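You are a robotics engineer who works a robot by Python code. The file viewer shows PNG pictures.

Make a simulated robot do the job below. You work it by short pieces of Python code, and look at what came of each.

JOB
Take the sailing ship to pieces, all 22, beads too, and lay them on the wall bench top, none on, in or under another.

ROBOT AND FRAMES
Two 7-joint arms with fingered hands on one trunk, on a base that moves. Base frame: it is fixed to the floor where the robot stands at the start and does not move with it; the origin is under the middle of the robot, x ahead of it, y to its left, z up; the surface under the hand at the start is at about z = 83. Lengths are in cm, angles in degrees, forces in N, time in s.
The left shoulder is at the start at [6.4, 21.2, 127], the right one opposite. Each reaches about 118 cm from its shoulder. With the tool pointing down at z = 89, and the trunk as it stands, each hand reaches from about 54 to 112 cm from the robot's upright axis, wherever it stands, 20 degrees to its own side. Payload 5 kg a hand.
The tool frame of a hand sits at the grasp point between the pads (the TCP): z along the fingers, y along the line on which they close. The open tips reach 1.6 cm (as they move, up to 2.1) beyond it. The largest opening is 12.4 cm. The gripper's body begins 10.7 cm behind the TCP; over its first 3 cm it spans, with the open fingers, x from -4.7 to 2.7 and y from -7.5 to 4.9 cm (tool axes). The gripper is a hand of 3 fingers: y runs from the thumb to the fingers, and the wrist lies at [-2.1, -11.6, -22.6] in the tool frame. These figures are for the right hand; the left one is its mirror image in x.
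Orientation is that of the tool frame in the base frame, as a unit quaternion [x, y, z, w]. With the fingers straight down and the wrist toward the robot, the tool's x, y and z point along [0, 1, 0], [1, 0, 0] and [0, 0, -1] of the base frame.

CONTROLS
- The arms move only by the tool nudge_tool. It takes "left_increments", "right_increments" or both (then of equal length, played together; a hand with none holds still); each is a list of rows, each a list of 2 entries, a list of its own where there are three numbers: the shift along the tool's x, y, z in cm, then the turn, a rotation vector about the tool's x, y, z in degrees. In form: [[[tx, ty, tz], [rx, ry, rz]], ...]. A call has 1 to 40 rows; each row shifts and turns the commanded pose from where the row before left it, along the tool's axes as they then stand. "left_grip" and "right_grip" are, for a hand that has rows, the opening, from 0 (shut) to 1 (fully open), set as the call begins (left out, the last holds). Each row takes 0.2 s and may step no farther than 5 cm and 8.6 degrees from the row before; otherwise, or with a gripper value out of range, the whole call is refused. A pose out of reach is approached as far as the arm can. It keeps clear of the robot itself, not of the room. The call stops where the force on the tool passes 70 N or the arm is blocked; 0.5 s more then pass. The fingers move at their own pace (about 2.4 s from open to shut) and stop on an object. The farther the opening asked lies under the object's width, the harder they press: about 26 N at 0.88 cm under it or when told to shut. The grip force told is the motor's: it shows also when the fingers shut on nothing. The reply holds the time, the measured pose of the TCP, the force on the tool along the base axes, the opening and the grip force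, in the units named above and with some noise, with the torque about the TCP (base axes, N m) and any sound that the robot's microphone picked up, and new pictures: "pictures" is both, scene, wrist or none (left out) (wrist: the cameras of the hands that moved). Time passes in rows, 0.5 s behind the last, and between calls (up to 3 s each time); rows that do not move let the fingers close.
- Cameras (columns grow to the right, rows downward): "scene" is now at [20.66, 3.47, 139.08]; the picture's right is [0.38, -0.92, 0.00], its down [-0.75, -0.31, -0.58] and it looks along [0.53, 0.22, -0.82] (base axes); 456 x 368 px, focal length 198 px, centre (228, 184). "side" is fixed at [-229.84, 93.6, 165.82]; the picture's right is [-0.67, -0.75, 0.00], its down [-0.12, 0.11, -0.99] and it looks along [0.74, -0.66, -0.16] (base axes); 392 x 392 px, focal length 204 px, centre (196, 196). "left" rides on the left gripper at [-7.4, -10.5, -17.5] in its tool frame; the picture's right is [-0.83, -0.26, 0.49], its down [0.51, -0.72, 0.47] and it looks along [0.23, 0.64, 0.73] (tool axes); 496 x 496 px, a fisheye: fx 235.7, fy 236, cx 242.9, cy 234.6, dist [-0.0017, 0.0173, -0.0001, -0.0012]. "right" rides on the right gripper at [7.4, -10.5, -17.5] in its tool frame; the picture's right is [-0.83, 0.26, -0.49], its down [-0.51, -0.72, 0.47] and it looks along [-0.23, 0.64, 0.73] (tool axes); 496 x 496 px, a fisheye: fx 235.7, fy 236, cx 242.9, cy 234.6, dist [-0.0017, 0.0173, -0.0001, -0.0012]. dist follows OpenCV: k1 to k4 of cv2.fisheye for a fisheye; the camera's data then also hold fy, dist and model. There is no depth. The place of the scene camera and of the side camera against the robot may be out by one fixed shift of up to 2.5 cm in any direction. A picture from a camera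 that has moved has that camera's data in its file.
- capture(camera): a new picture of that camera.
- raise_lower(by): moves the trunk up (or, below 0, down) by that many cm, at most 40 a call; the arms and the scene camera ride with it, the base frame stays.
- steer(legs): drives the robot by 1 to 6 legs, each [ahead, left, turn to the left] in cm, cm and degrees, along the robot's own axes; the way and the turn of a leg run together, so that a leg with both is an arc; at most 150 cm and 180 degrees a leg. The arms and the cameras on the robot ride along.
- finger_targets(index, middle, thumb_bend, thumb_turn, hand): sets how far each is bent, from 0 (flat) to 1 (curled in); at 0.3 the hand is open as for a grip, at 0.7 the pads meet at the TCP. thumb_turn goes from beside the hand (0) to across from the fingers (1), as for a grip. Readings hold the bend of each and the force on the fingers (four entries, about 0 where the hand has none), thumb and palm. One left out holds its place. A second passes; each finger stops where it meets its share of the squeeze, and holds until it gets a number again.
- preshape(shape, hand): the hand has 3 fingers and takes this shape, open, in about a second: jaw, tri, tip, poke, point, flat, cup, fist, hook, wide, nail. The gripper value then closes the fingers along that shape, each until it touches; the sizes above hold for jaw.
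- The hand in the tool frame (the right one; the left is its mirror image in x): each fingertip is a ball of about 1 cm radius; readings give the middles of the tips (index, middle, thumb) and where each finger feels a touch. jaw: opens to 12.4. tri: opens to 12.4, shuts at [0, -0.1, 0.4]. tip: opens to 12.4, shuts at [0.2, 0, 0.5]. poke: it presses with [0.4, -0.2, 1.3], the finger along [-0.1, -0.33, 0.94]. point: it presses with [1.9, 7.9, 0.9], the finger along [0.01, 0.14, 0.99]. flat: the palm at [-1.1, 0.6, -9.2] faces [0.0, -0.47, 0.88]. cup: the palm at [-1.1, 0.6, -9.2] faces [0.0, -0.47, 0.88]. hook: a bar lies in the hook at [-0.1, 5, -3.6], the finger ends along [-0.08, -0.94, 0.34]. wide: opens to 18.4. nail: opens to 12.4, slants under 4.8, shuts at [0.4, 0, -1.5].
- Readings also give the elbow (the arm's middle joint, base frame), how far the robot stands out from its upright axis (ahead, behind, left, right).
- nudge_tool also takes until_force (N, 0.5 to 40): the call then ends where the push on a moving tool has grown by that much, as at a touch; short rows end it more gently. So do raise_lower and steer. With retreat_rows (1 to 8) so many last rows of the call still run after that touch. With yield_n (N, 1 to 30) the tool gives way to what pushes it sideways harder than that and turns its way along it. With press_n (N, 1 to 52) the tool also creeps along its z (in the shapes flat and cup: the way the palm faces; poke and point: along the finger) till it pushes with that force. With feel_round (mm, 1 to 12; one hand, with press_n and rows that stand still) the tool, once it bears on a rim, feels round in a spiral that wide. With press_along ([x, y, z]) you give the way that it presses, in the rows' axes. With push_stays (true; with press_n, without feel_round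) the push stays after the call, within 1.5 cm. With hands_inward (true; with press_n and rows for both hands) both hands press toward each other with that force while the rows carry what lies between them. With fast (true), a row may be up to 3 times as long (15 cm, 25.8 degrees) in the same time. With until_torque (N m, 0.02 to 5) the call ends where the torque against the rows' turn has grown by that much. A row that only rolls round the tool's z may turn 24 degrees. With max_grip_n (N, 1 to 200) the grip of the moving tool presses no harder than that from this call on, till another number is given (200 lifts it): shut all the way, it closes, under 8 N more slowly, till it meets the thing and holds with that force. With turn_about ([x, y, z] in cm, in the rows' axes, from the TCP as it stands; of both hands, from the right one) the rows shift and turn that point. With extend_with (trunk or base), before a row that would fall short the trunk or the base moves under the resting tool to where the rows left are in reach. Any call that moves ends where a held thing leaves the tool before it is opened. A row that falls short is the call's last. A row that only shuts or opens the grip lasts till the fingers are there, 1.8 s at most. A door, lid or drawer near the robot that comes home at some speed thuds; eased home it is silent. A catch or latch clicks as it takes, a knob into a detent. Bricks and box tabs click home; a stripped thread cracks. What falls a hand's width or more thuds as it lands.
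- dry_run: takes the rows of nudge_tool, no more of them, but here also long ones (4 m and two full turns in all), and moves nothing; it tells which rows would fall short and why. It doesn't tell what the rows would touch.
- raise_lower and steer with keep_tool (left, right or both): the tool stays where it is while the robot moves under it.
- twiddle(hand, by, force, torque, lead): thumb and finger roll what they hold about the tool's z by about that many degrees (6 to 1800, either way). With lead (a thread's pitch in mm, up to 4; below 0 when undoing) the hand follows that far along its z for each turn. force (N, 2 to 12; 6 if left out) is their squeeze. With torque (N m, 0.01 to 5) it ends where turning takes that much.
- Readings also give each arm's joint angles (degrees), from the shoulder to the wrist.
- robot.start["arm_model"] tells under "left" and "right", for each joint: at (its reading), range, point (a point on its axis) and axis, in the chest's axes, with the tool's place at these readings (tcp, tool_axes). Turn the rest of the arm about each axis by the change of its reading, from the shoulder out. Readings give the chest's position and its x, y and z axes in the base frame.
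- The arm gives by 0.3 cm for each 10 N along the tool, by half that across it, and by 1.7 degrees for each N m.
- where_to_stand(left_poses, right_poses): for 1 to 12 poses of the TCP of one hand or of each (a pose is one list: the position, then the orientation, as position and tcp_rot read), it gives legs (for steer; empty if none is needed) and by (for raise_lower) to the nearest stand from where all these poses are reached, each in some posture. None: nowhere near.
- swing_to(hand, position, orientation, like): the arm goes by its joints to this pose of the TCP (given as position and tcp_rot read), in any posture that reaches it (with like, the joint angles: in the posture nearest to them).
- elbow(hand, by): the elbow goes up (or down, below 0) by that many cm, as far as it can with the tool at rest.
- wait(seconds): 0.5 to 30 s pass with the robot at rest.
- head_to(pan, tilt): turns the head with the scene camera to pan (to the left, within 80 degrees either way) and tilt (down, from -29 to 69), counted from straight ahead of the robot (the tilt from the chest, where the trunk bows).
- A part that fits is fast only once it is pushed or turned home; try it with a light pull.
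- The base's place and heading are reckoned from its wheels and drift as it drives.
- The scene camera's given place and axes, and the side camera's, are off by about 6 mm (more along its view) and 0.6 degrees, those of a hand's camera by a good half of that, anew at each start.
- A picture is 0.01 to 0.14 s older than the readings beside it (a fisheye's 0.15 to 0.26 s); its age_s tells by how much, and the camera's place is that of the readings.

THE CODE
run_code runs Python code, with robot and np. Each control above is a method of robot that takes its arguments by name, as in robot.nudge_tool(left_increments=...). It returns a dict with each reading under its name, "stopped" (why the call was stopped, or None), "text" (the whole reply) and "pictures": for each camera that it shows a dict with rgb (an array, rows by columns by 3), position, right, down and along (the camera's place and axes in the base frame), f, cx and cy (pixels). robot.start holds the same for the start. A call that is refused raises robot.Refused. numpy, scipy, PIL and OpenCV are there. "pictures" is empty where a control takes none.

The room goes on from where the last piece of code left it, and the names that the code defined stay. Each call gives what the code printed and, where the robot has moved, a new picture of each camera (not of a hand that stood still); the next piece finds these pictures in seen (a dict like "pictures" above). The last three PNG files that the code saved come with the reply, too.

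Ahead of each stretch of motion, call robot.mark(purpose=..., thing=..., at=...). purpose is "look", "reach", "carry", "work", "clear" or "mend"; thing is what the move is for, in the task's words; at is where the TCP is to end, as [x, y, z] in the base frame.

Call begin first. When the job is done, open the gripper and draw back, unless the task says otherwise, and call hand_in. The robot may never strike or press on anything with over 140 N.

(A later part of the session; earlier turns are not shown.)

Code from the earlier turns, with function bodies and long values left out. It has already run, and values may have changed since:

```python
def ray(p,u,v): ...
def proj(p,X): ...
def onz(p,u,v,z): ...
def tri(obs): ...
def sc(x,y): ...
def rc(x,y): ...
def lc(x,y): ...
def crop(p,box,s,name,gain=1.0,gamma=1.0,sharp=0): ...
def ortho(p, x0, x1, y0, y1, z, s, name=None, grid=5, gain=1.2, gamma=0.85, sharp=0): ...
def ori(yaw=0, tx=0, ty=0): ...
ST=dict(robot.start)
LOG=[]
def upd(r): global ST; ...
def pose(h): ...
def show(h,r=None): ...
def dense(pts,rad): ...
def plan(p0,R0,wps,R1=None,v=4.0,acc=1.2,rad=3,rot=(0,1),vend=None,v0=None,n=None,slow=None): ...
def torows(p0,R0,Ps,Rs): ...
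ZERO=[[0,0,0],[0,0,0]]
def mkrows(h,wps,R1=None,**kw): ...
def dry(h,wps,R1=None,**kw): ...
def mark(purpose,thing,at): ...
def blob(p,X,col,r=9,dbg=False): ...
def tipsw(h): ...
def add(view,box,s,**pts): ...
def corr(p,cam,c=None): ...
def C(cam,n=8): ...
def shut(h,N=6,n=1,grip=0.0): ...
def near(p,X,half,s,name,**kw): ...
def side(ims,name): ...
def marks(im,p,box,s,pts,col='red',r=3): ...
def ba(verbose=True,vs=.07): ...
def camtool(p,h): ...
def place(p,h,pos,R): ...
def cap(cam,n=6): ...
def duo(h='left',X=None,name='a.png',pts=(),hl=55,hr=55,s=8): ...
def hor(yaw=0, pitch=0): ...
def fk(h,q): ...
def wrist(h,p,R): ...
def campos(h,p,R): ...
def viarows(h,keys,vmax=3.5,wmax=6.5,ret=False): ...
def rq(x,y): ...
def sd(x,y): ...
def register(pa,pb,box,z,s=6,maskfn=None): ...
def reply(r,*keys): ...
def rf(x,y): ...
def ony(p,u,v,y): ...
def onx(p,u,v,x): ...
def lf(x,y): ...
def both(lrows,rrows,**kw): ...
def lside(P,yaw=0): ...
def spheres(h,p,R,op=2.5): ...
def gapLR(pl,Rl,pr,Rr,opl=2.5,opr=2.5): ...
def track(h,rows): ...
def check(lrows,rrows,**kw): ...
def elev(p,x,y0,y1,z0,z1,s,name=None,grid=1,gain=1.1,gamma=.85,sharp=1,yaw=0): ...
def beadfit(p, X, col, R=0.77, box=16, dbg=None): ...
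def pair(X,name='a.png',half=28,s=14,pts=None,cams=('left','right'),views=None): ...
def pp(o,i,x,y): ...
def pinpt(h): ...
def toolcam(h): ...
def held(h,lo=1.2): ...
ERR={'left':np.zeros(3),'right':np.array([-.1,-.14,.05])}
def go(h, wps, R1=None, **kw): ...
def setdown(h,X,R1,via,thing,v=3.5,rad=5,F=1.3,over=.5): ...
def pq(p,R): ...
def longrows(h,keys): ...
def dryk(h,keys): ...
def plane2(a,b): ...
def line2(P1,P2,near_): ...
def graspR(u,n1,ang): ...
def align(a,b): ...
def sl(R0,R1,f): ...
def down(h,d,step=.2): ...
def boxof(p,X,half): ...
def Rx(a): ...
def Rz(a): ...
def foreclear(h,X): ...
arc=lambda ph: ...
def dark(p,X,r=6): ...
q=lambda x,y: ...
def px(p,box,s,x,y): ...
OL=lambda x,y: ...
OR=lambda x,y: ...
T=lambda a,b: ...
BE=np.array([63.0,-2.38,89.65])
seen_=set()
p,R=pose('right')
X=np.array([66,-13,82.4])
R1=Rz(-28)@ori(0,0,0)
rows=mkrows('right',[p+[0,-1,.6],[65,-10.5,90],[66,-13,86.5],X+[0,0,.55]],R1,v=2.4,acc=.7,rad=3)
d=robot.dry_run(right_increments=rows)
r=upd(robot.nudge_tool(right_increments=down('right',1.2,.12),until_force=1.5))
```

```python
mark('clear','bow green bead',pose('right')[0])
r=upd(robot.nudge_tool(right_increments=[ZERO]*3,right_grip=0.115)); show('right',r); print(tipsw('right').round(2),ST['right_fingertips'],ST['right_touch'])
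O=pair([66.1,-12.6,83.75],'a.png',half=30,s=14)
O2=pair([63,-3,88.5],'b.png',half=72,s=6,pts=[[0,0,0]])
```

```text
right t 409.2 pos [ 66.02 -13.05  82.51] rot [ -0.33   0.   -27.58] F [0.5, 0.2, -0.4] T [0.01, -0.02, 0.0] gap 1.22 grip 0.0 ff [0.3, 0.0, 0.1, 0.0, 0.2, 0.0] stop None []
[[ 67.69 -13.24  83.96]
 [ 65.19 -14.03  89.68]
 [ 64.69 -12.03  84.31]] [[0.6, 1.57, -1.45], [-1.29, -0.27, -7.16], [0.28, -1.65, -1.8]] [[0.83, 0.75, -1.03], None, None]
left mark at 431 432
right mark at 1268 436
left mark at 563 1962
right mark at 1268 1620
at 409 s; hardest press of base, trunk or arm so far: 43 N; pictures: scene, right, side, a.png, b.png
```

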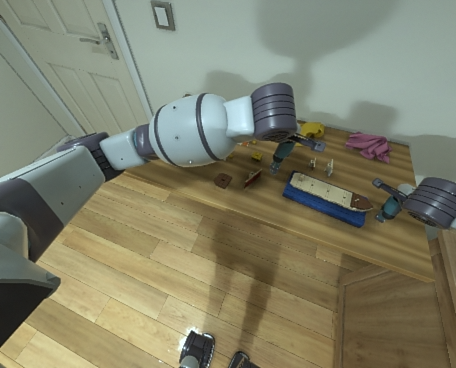

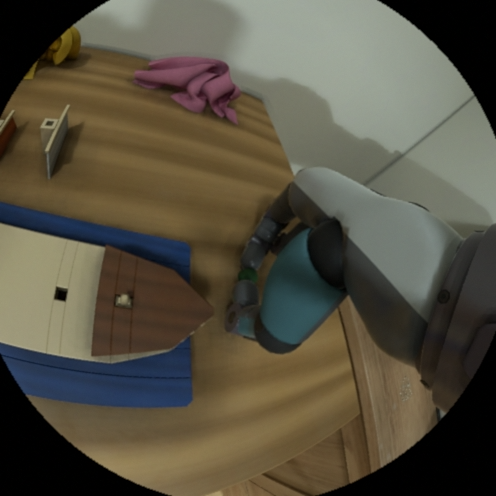

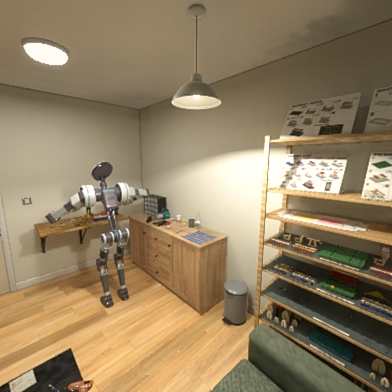

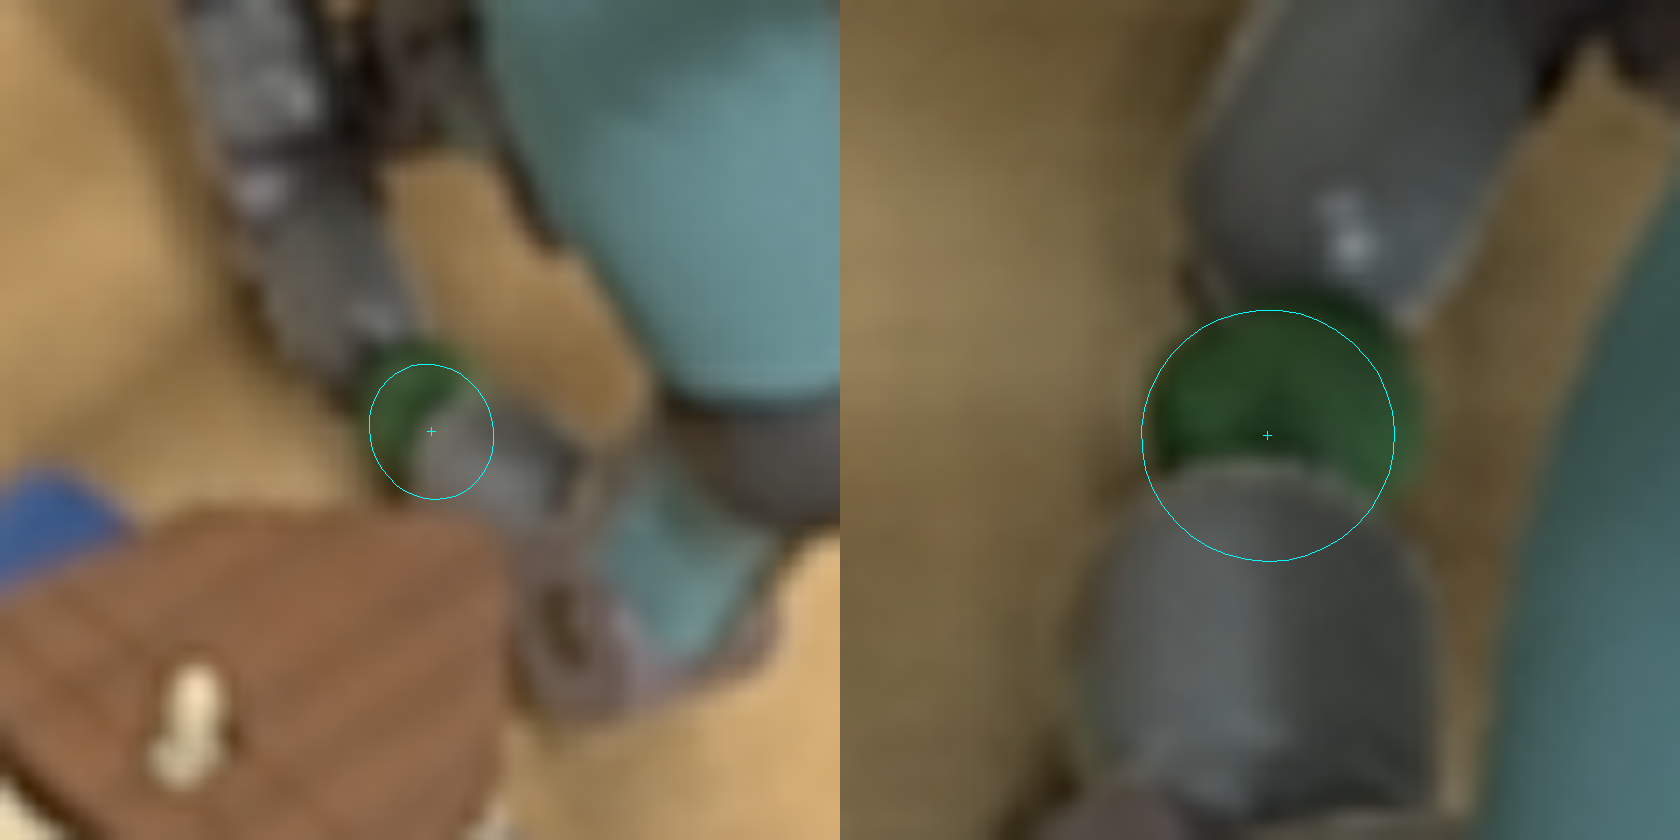

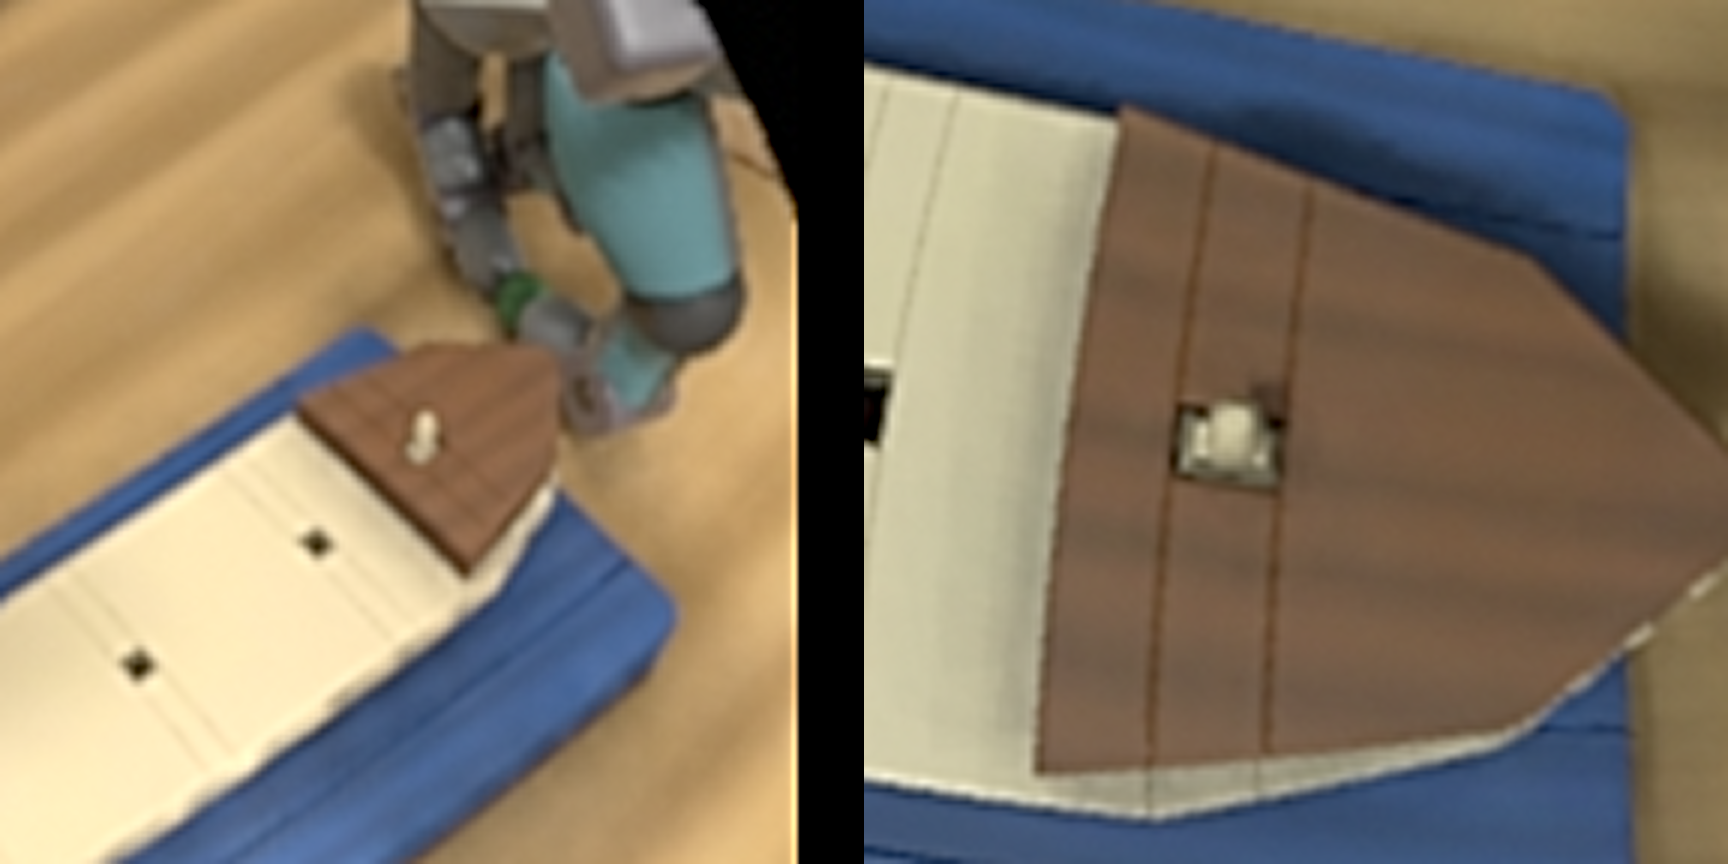

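```python
O=O2; T=lambda a,b:[x.round(2) for x in tri([pp(O,0,*a),pp(O,1,*b)])]
print('far-aft',T((298,398),(1120,102)))
print('near-aft',T((468,568),(1036,772)))
print('near-mid',T((555,478),(1515,724)))
print('far-mid',T((425,342),(1530,255)))
print('pin',T((428,420),(1238,425)))
for nm,xy,z in [('far-aft',(1120,102),88.72),('near-aft',(1036,772),88.72),('near-mid',(1515,724),88.72),('far-mid',(1530,255),88.72),('deck near knee',(1150,822),87.95),('deck near mid',(1500,745),87.95),('deck far',(1115,125),87.95),('deck near',(870,785),87.95),('deck far',(870,65),87.95),('slot',(1175,402),88.72),('slot',(1283,490),88.72)]: print(nm,onz(*pp(O,1,*xy),z).round(2))
print('tip',onz(*pp(O,0,557,348),88.72).round(2))
Rr=C('right',10); ortho(Rr,56,71,-9,8,88.72,50,'a.png',grid=1)
```

```text
far-aft [array([65.66, -1.31, 88.76]), array([0.05, 0.05])]
near-aft [array([60.4 , -0.82, 88.48]), array([0.07, 0.07])]
near-mid [array([60.75, -4.72, 87.82]), array([0.04, 0.04])]
far-mid [array([64.73, -4.92, 88.65]), array([0.08, 0.08])]
pin [array([62.89, -2.38, 89.52]), array([0.07, 0.07])]
far-aft [65.63 -1.31 88.72]
near-aft [60.33 -0.87 88.72]
near-mid [60.69 -4.52 88.72]
far-mid [64.61 -4.91 88.72]
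deck near knee [59.97 -1.68 87.95]
deck near mid [60.55 -4.56 87.95]
deck far [65.77 -1.26 87.95]
deck near [60.15  0.51 87.95]
deck far [66.04  1.07 87.95]
slot [63.16 -1.94 88.72]
slot [62.52 -2.8  88.72]
tip [62.54 -7.08 88.72]
at 409 s; hardest press of base, trunk or arm so far: 43 N; pictures: a.png
```

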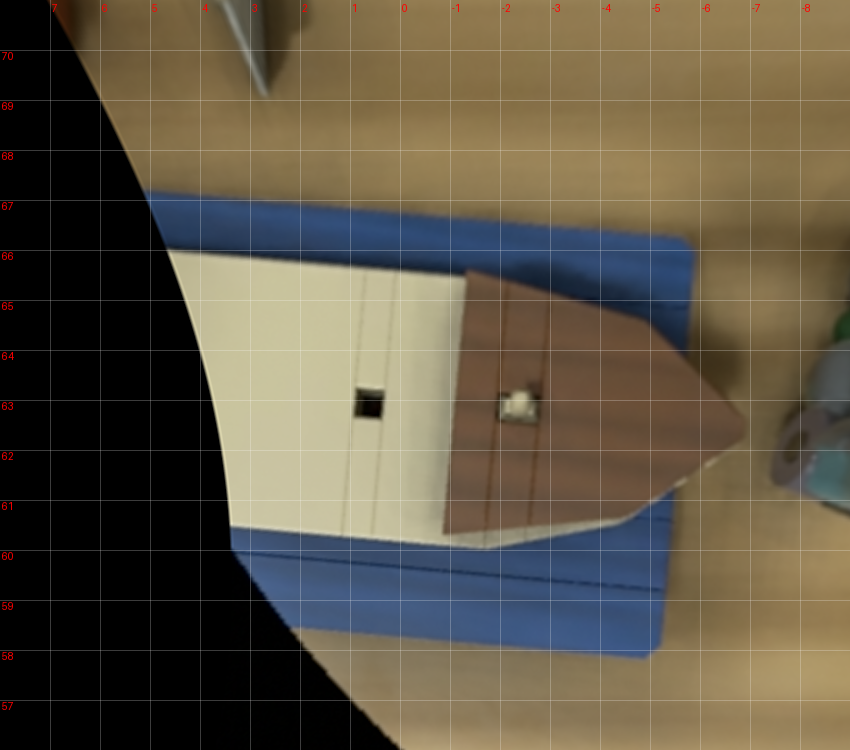

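```python
p,R=pose('right')
RF=Rz(-5.2)@Rx(1.5)@ori(0,0,0); XF=np.array([62.8,-3.12,88.97])
mark('clear','bow green bead',p+[0,0,4])
rows=[ZERO]*2+mkrows('right',[p+[0,0,5.5],[64.8,-9,92],XF+[0,0,3.8]],RF,v=2.4,acc=.6,rad=2.5)
r=upd(robot.nudge_tool(right_increments=rows,right_grip=0.24)); show('right',r)
mark('reach','forecastle',XF)
r=upd(robot.preshape(shape='tri',hand='right'))
p,R=pose('right'); fs=np.array([.05,.15,.3,.5,.7,.87,.97,1])
rows=torows(p,R,[np.r_[p[:2]+(XF-p)[:2]*min(1,f*3),p[2]+(XF-p)[2]*f] for f in fs],[RF]*len(fs))
r=upd(robot.nudge_tool(right_increments=rows+[ZERO]*2,right_grip=0.54,until_force=3)); show('right',r); print(tipsw('right').round(2))
O=pair([62.8,-3.1,88.5],'a.png',half=54,s=8,pts=list(tipsw('right')))
```

```text
right t 412.8 pos [62.93 -3.04 92.65] rot [ 1.46 -0.16 -5.51] F [-0.2, -0.3, -0.4] T [-0.02, 0.04, -0.04] gap 2.98 grip 0.0 ff [0.0, 0.0, 0.0, 0.1, 0.0, 0.0] stop None []
right t 416.1 pos [62.9  -3.35 89.21] rot [ 1.46 -0.16 -5.51] F [-0.6, 0.0, -1.2] T [0.02, 0.02, -0.01] gap 6.65 grip 0.0 ff [0.0, 0.1, 0.1, 0.0, 0.0, 0.0] stop None []
[[67.25 -2.57 88.76]
 [66.98 -4.92 88.73]
 [58.54 -2.94 88.8 ]]
left mark at 219 294
left mark at 313 237
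left mark at 646 598
right mark at 1342 105
right mark at 1493 197
right mark at 1222 780
at 416 s; hardest press of base, trunk or arm so far: 43 N; pictures: scene, right, side, a.png
```

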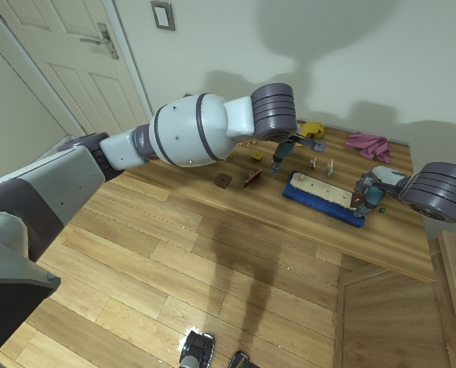

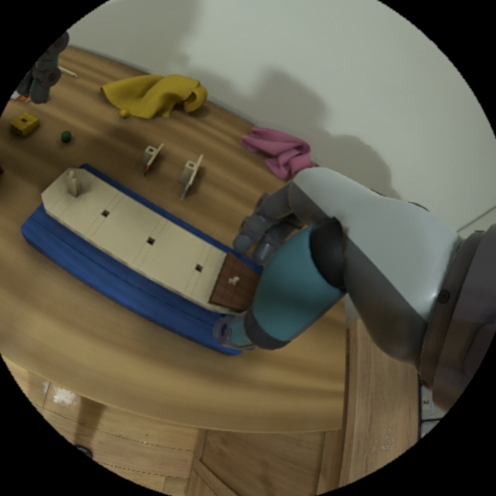

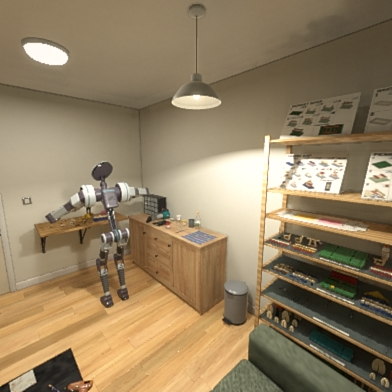

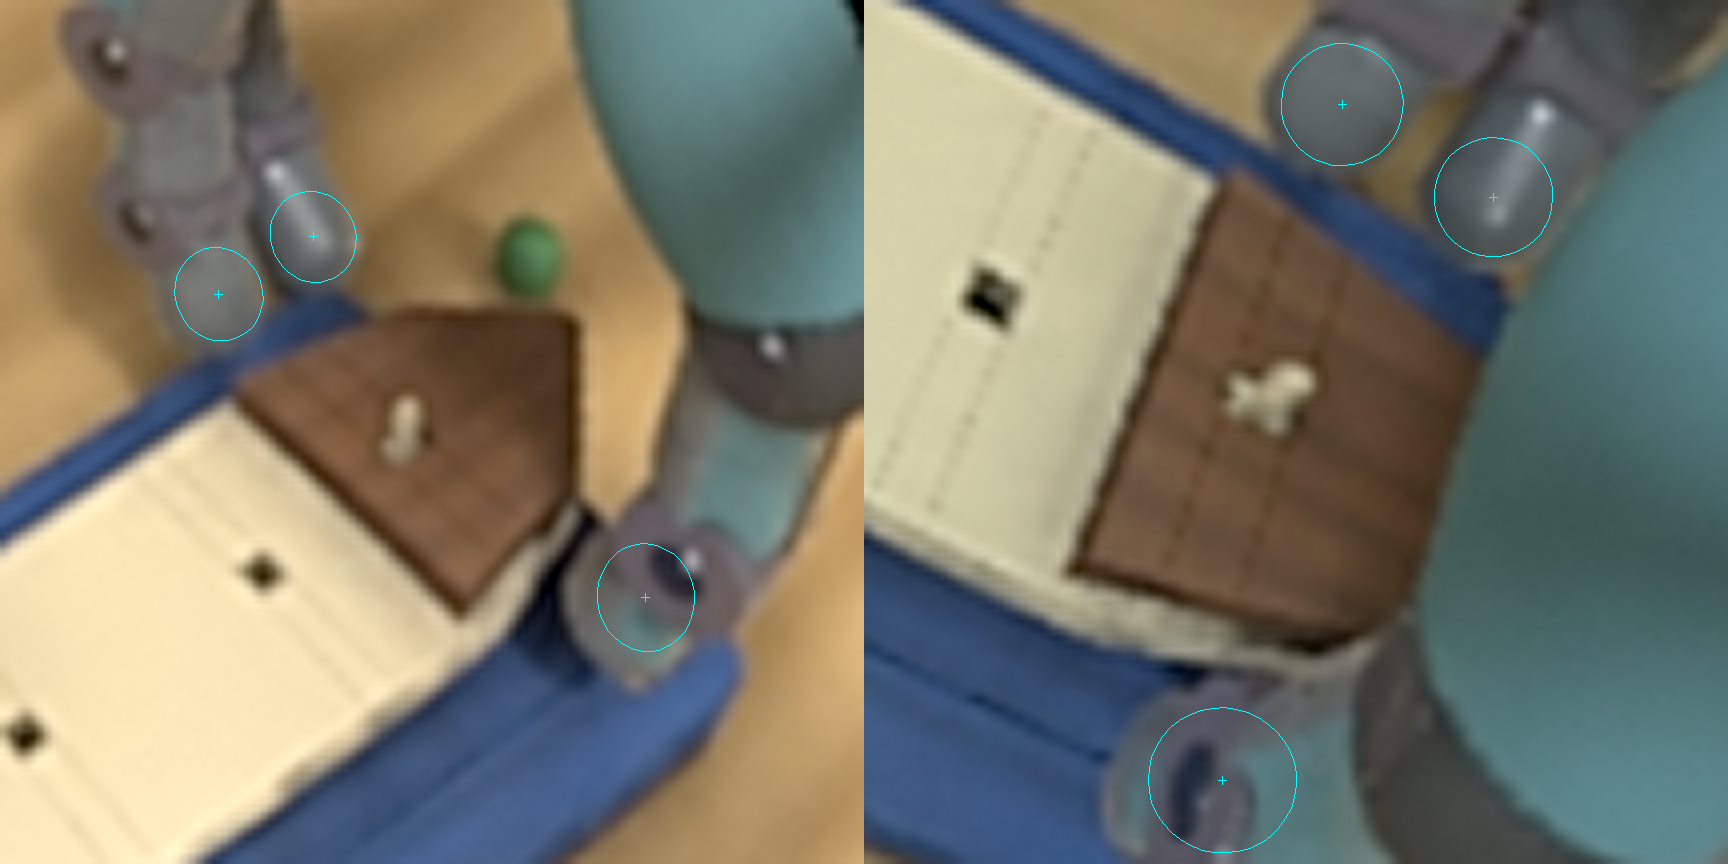

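```python
p,R=pose('right')
rows=[[(R.T@np.array([-.03,.09,-.1])).tolist(),[0,0,0]]]*2
r=upd(robot.nudge_tool(right_increments=rows)); show('right',r); print(tipsw('right').round(2))
tz=tipsw('right')[:,2]
if 88.3<tz.mean()<88.62 and -3.3<pose('right')[0][1]<-2.9:
    mark('work','forecastle',pose('right')[0])
    r=shut('right',5,n=2); print(ST['right_fingertips'],ST['right_touch'])
    p,R=pose('right'); print([None if t is None else (p+R@np.array(t)).round(2) for t in ST['right_touch']])
```

```text
right t 416.8 pos [62.73 -2.99 88.82] rot [ 1.46 -0.16 -5.51] F [0.7, 0.3, -0.1] T [-0.01, 0.03, -0.04] gap 6.65 grip 0.1 ff [0.0, 0.0, 0.1, 0.0, 0.0, 0.0] stop None []
[[67.08 -2.21 88.37]
 [66.81 -4.56 88.34]
 [58.37 -2.58 88.41]]
right t 418.8 pos [62.9  -3.1  88.97] rot [ 1.38 -0.24 -5.51] F [2.7, -1.2, 0.1] T [0.0, -0.07, -0.03] gap 4.03 grip 4.7 ff [0.9, 3.5, 0.0, 0.0, 2.5, 0.0] stop None []
  tips [[66.15, -2.12, 88.46], [65.47, -4.59, 88.4], [59.98, -2.79, 88.73]]
[[1.27, 3.14, 0.55], [-1.25, 2.7, 0.55], [0.02, -2.94, 0.23]] [[1.31, 2.62, 0.41], [-0.61, 2.41, 1.31], [0.08, -2.29, 0.29]]
[array([65.64, -2.04, 88.6 ]), array([65.25, -3.91, 87.65]), array([60.63, -2.79, 88.67])]
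at 419 s; hardest press of base, trunk or arm so far: 43 N; pictures: scene, right, side
```

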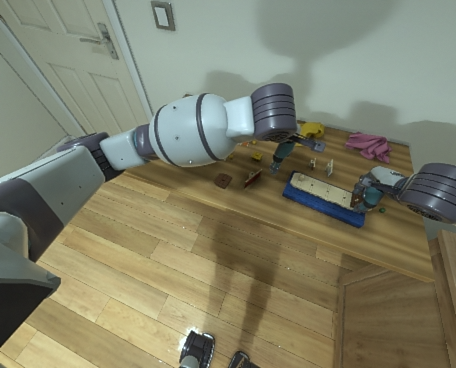

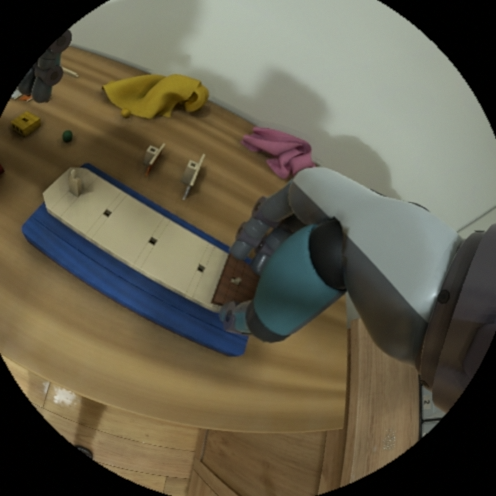

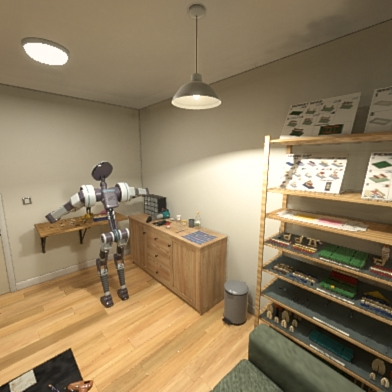

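```python
mark('carry','forecastle',[57.5,-14.5,84.6])
r=upd(robot.nudge_tool(right_increments=down('right',-.7,.14)+[ZERO],until_force=5)); show('right',r); print(ST['right_fingertips'],ST['right_touch'])
O=pair([62.8,-3.1,88.8],'a.png',half=54,s=8,pts=[[0,0,0]])
```

```text
right t 420.4 pos [62.73 -3.14 89.5 ] rot [ 1.38 -0.08 -5.35] F [-0.4, -0.4, -0.6] T [-0.02, 0.01, 0.0] gap 3.72 grip 5.1 ff [1.8, 2.8, 0.0, 0.0, 4.2, 0.0] stop None []
[[1.33, 3.2, 0.49], [-1.2, 2.58, 0.52], [0.02, -2.94, 0.23]] [[1.4, 2.47, 0.51], [-1.05, 2.15, 0.46], [0.01, -2.4, 0.38]]
left mark at 591 2480
right mark at 165 1962
at 420 s; hardest press of base, trunk or arm so far: 43 N; pictures: scene, right, side, a.png
```

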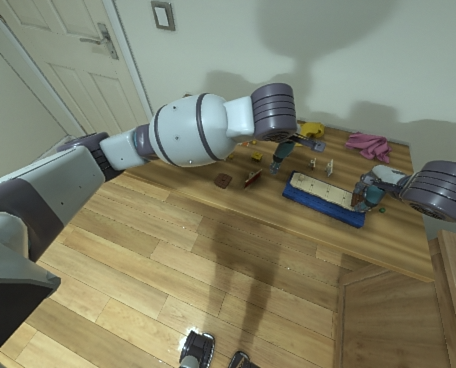

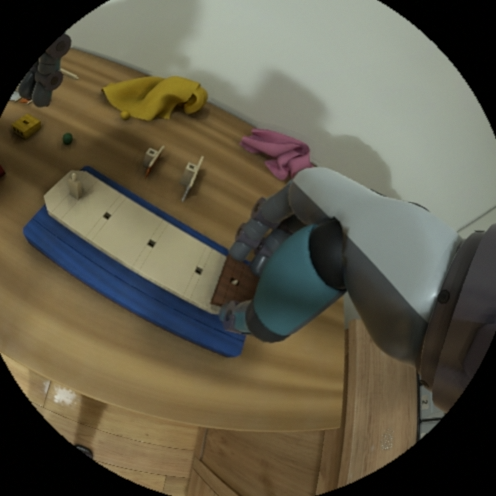

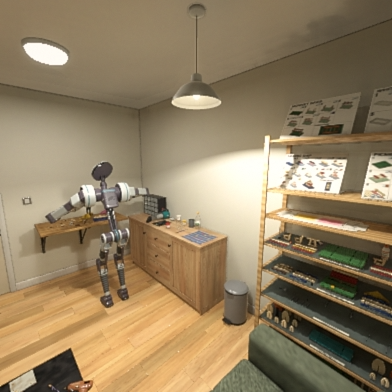

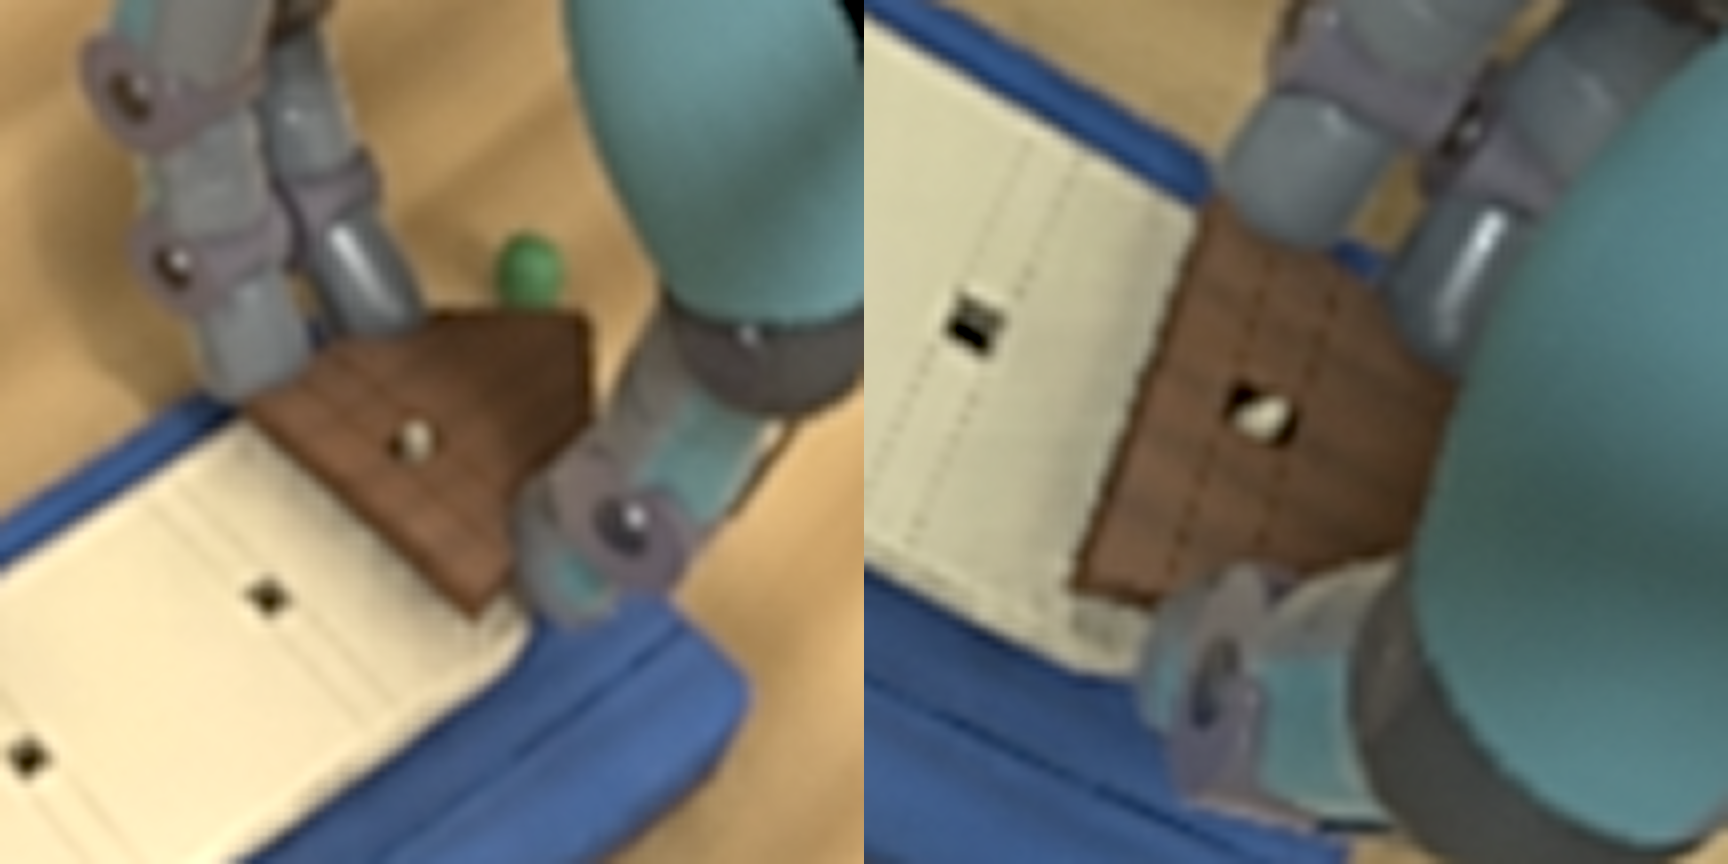

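```python
ERR['right']=np.zeros(3)
r=upd(robot.nudge_tool(right_increments=down('right',-1.9,.38),until_force=4)); show('right',r)
if not r['stopped'] and ST['right_finger forces'][4]>2 and ST['right_finger_gap']>3.2:
    p,R=pose('right'); X=np.array([57.7,-14.3,84.55]); R1=Rz(-14)@Rx(1.0)@ori(0,0,0)
    r=go('right',[p+[-.3,-1,.2],[58.5,-12.5,90.8],[57.7,-14.3,88],X+[0,0,.55]],R1,v=2.4,acc=.7,rad=2.5)
    print(ST['right_elbow'])
    r=upd(robot.nudge_tool(right_increments=down('right',1.0,.15),until_force=1.6)); show('right',r); print(tipsw('right').round(2),ST['right_touch'])
    L=C('left',10);Rr=C('right',10)
    ortho(L,55,73,-10,22,87.95,28,'a.png',grid=2); ortho(Rr,55,73,-10,22,87.95,28,'b.png',grid=2)
```

```text
right t 421.8 pos [62.8  -3.09 91.33] rot [ 1.46 -0.16 -5.51] F [0.2, -0.1, 0.0] T [0.01, -0.01, -0.01] gap 3.72 grip 4.7 ff [1.5, 2.6, 0.0, 0.1, 4.1, 0.0] stop None []
right t 424.2 pos [ 57.68 -14.33  85.28] rot [  1.22  -0.08 -13.81] F [-0.5, -0.2, -1.1] T [0.0, -0.01, 0.03] gap 3.72 grip 4.9 ff [1.5, 2.7, 0.1, 0.1, 4.0, 0.0] stop None []
[21.09, -48.16, 121.44]
right t 425.9 pos [ 57.76 -14.23  84.65] rot [  1.22  -0.08 -13.81] F [0.3, 0.5, 0.1] T [-0.04, -0.02, 0.0] gap 3.73 grip 5.0 ff [1.5, 3.2, 0.1, 0.0, 4.1, 0.0] stop stopped in row 6 (right hand): the force on the tool changed by as much as was asked; the commanded pose now lies on the row's line, as far along as the tool got []
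[[ 61.19 -13.69  84.18]
 [ 59.98 -16.    84.1 ]
 [ 54.92 -13.54  84.41]] [[1.45, 2.48, 0.51], [-1.19, 2.02, 0.6], [0.11, -2.38, 0.28]]
at 426 s; hardest press of base, trunk or arm so far: 43 N; pictures: scene, right, side, a.png, b.png
```

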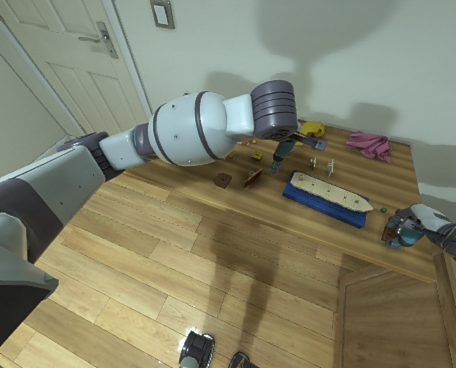

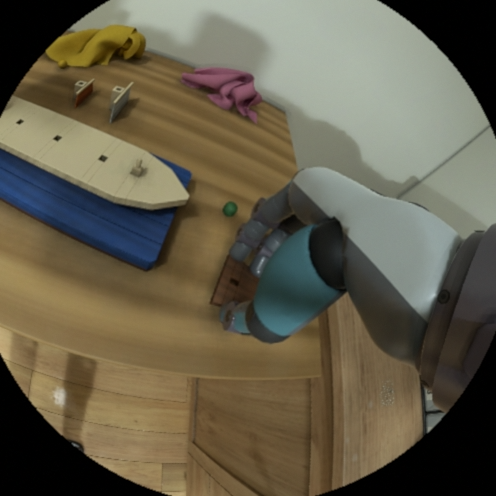

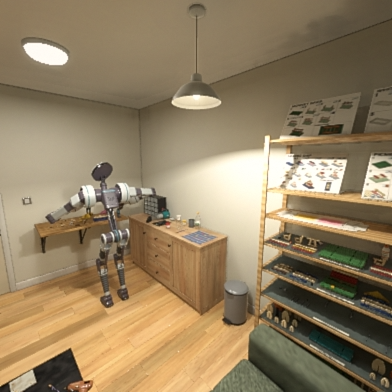

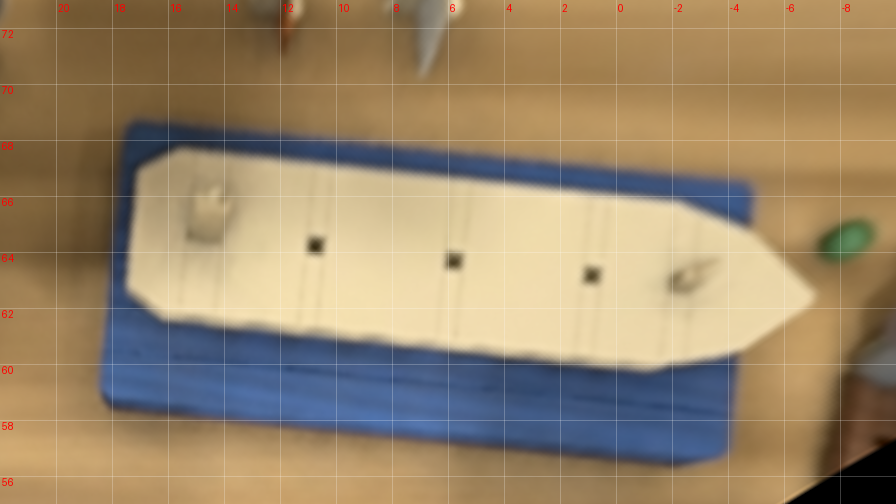

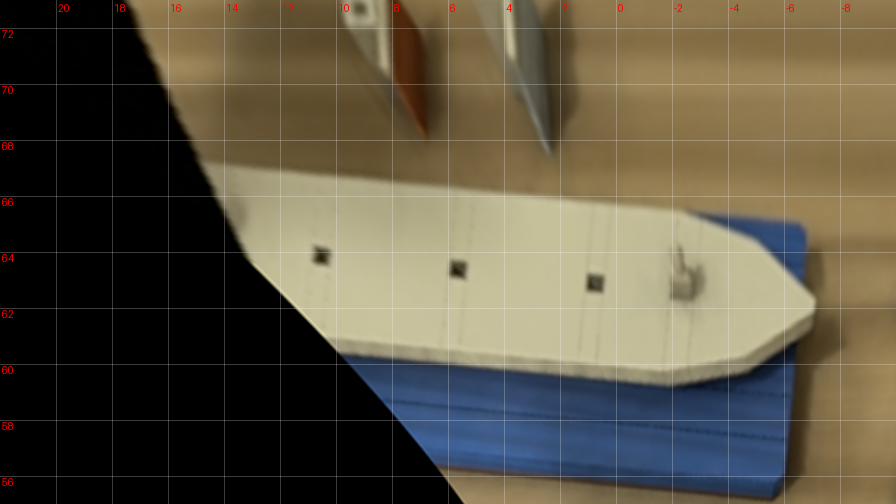

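```python
RD=Rz(-5.5)@ori(0,0,0); XD=np.array([63.72,5.9,87.9])
for Xr,yaw in [([60,-16,92],-5.5),([60,-17,94],-5.5),([63,-17,95],-5.5),([62,-15,98],-5.5),([66,-16,95],-5.5)]:
    print(Xr,[round(gapLR(XD+[0,0,dz],RD,np.array(Xr,float),Rz(yaw)@ori(0,0,0),opl=.55,opr=.5),1) for dz in (0,2.5,5,7)])
```

```text
[60, -16, 92] [np.float64(2.6), np.float64(1.7), np.float64(1.6), np.float64(2.1)]
[60, -17, 94] [np.float64(4.5), np.float64(3.2), np.float64(2.6), np.float64(2.5)]
[63, -17, 95] [np.float64(4.8), np.float64(3.4), np.float64(2.5), np.float64(2.2)]
[62, -15, 98] [np.float64(5.8), np.float64(3.8), np.float64(2.0), np.float64(0.9)]
[66, -16, 95] [np.float64(4.7), np.float64(3.3), np.float64(2.3), np.float64(2.1)]
at 426 s; hardest press of base, trunk or arm so far: 43 N; pictures: none, as the robot has not moved
```

```python
pr,_=pose('right'); pl,_=pose('left')
rrows=[ZERO]*2+mkrows('right',[pr+[0,0,4],[59,-16,91.5]],Rz(-5.5)@ori(0,0,0),v=2.0,acc=.6,rad=2)
lrows=[ZERO]*2+mkrows('left',[[63.75,8.5,93.2],XD+[0,0,3.2],XD+[0,0,.05]],RD,v=2.4,acc=.55,rad=2.5)
ok,g=check(lrows,rrows,opl=3.7,opr=3)
if ok and g>0.5:
    mark('reach','deck',XD)
    r=both(lrows+[ZERO]*2,rrows,left_grip=0.6,right_grip=0.47); print(tipsw('left').round(2),ST['right_elbow'])
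    O=pair([63.72,5.9,87.4],'a.png',half=60,s=7,pts=list(tipsw('left')))
```

```text
gaps [18. 18. 18. 17. 15. 13. 12. 10.  8.  5.  3.  2.  2.  2.  3.]
every row is in reach
left t 430.4 pos [63.62  5.92 87.89] rot [-0.16  0.16 -5.84] F [-0.4, 0.2, 0.1] T [0.01, -0.02, 0.0] gap 7.3 grip 0.1 ff [0.0, 0.1, 0.0, 0.0, 0.0, 0.0] stop None []
right t 430.4 pos [ 59.05 -16.12  91.56] rot [ 0.16  0.   -5.75] F [0.0, -0.1, -0.6] T [-0.02, -0.01, -0.01] gap 5.91 grip 0.0 ff [0.0, 0.1, 0.1, 0.1, 0.1, 0.0] stop None []
[[68.14  4.28 87.4 ]
 [68.32  6.62 87.37]
 [58.83  6.46 87.48]] [18.04, -49.03, 123.64]
left mark at 413 137
left mark at 287 217
left mark at 525 766
right mark at 1494 303
right mark at 1399 246
right mark at 1049 626
at 430 s; hardest press of base, trunk or arm so far: 43 N; pictures: scene, right, left, side, a.png
```

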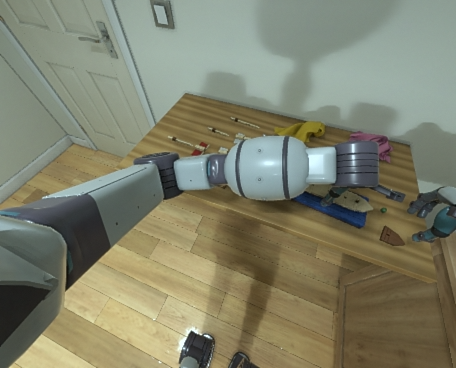

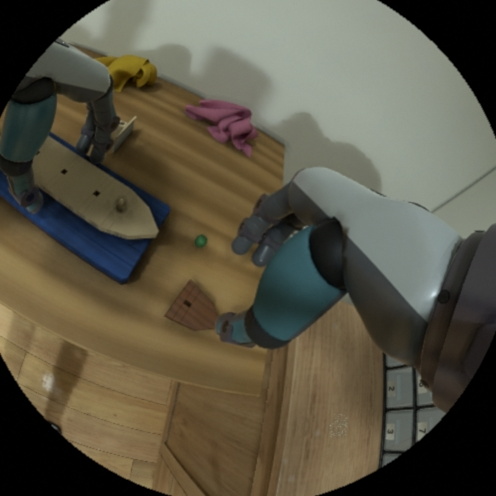

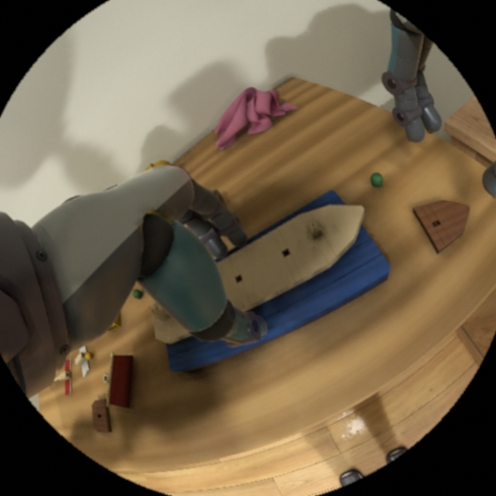

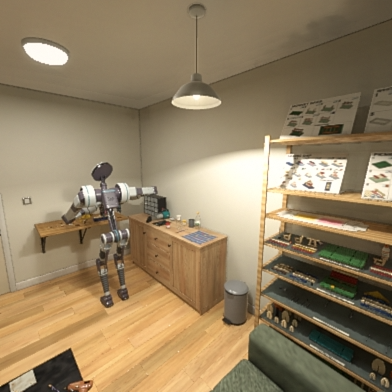

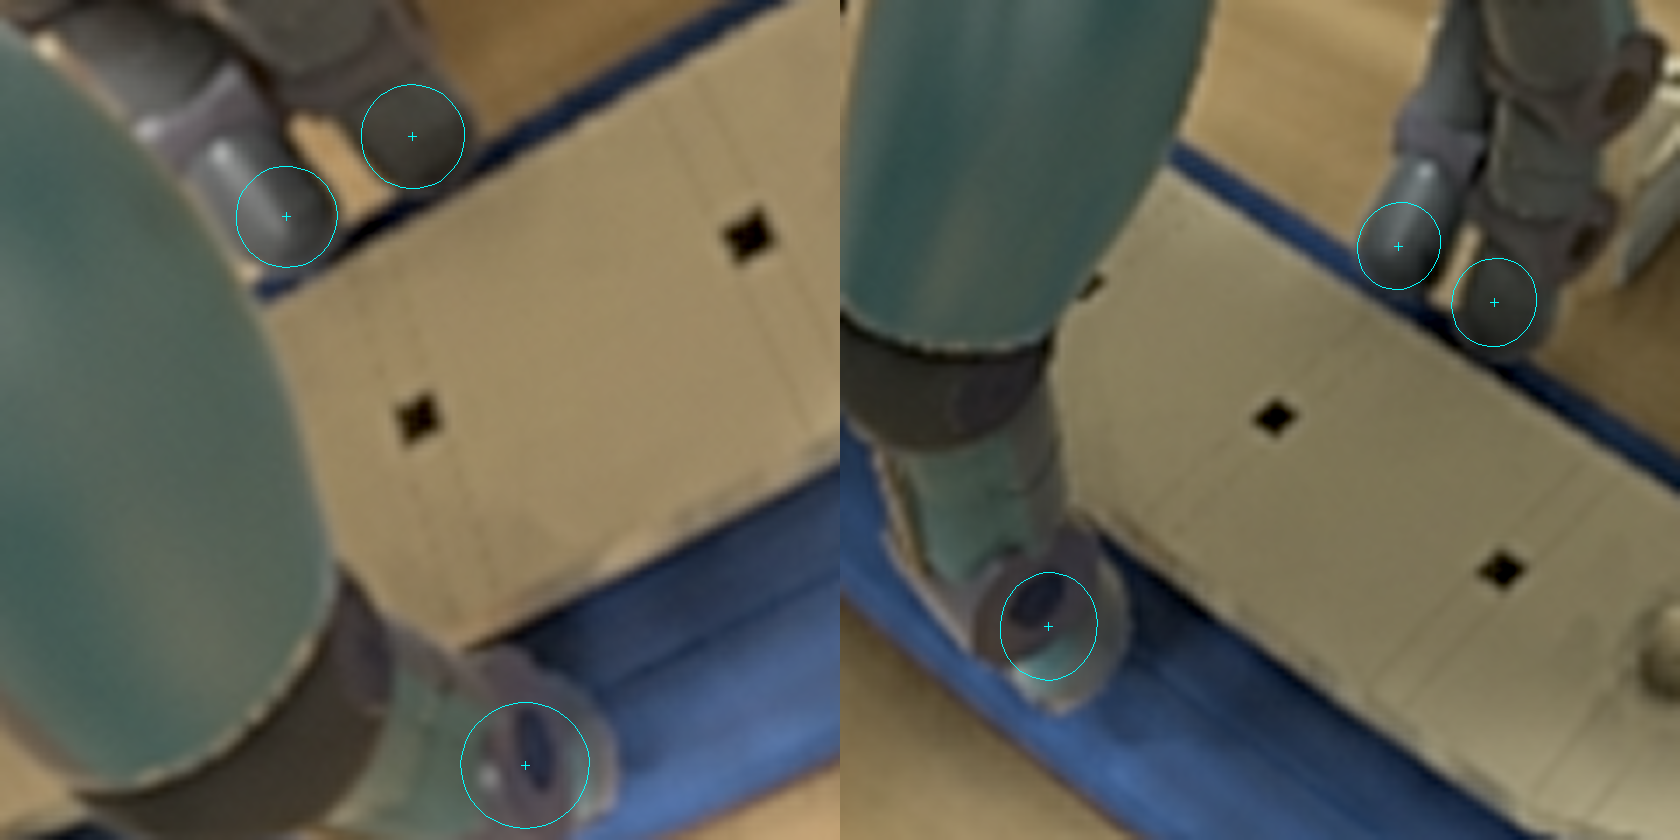

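```python
print(tri([pp(O,0,418,418),pp(O,1,1274,417)]),tri([pp(O,0,750,235),pp(O,1,1502,570)]))
mark('work','deck',pose('left')[0])
r=shut('left',7,n=2); print(ST['left_fingertips'],ST['left_touch'])
p,R=pose('left'); print([None if t is None else (p+R@np.array(t)).round(2) for t in ST['left_touch']])
if ST['left_finger_gap']>5.2 and ST['left_finger forces'][4]>3:
    mark('carry','deck',[57.5,59,84.6])
    r=upd(robot.nudge_tool(left_increments=down('left',-1.2,.3)+down('left',-3.6,.45),until_force=5)); show('left',r); print(ST['left_touch'])
    Rr=C('right',8); near(Rr,np.array([63.5,4,89]),90,5,'b.png')
```

```text
(array([64.01,  5.98, 87.3 ]), array([0.01, 0.01])) (array([63.45,  0.86, 87.34]), array([0.01, 0.01]))
left t 432.0 pos [63.64  5.92 87.88] rot [-0.16  0.16 -5.84] F [0.9, -0.3, 0.1] T [0.01, -0.01, 0.05] gap 5.21 grip 7.0 ff [3.7, 3.2, 0.0, 0.0, 5.4, 0.1] stop None []
  tips [[66.96, 4.29, 87.35], [67.26, 6.71, 87.42], [59.97, 6.35, 87.57]]
[[-1.28, 3.47, 0.52], [1.16, 3.52, 0.45], [0.06, -3.69, 0.32]] [[-1.23, 2.88, 0.53], [1.11, 2.88, 0.5], [0.06, -2.91, 0.27]]
[array([66.38,  4.4 , 87.35]), array([66.62,  6.73, 87.37]), array([60.75,  6.27, 87.62])]
left t 434.8 pos [63.56  5.93 92.65] rot [-0.16  0.16 -5.84] F [0.0, 0.0, 0.0] T [0.0, -0.01, 0.02] gap 5.18 grip 7.0 ff [3.4, 3.0, 0.0, 0.0, 6.5, 0.0] stop None []
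[[-1.33, 2.76, 0.45], [1.16, 2.82, 0.45], [-0.04, -3.0, 0.43]]
b.png box (-17, 80) s 5
at 435 s; hardest press of base, trunk or arm so far: 43 N; pictures: scene, left, side, b.png
```

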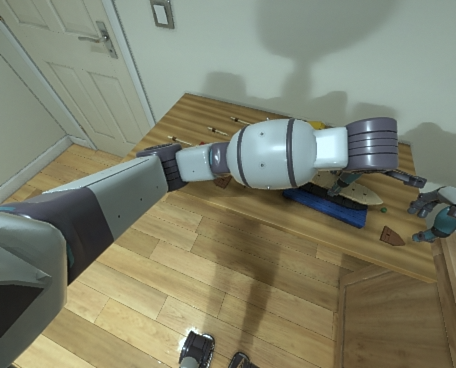

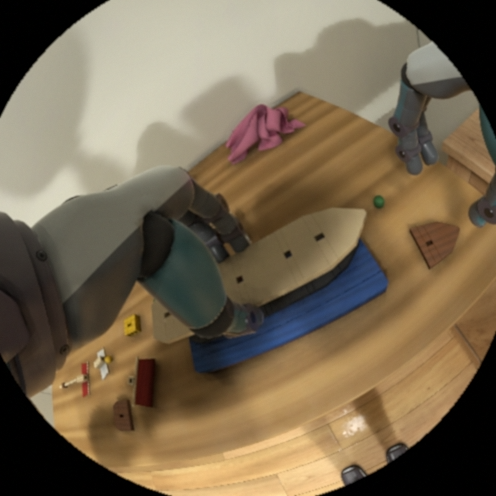

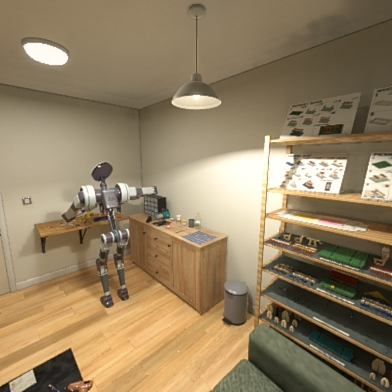

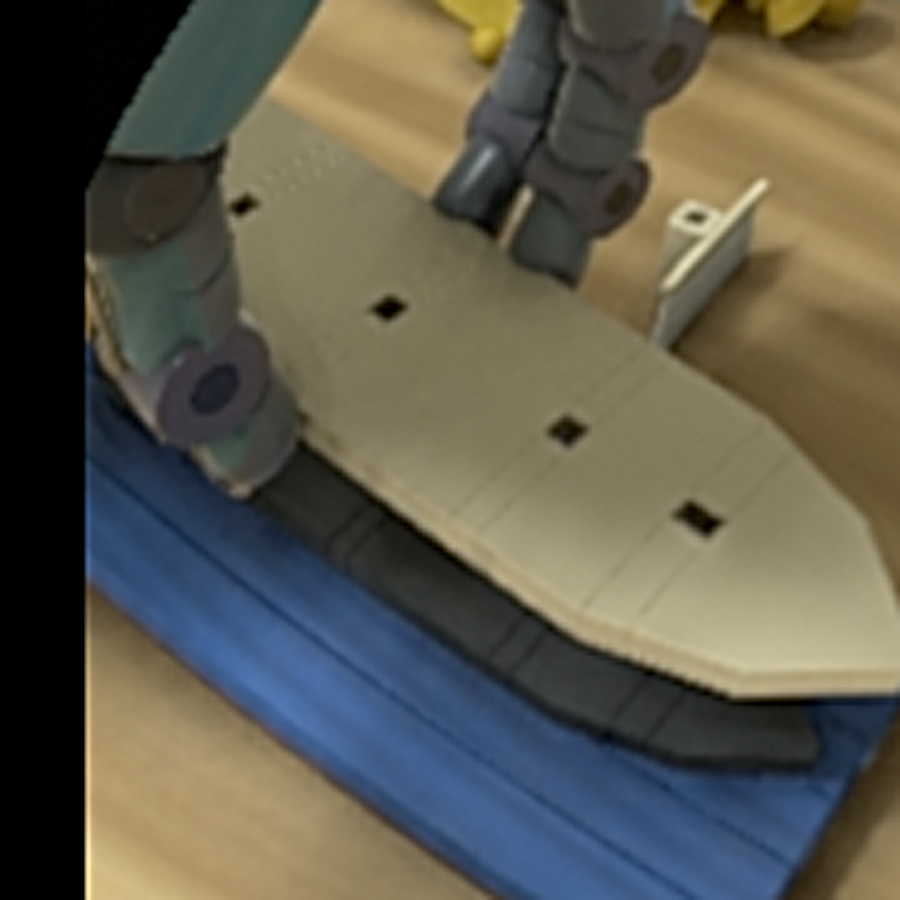

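```python
L=C('left',8)
OR=lambda x,y:(Rr,-17+x/5-.5,80+y/5-.5)
for X,xy in [([63.65,5.85,92.5],(388,308)),([63.2,.9,92.5],(567,431)),([62.85,-2.35,92.5],(698,518))]:
    print([x.round(2) for x in tri([dark(L,X,5),OR(*xy)])])
near(L,np.array([64.6,14.8,91.5]),40,10,'a.png')
```

```text
[array([63.93,  6.03, 91.79]), array([0.05, 0.05])]
[array([63.32,  0.88, 91.73]), array([0.06, 0.06])]
[array([62.92, -2.38, 91.72]), array([0.05, 0.05])]
a.png box (135, 275) s 10
at 435 s; hardest press of base, trunk or arm so far: 43 N; pictures: a.png
```

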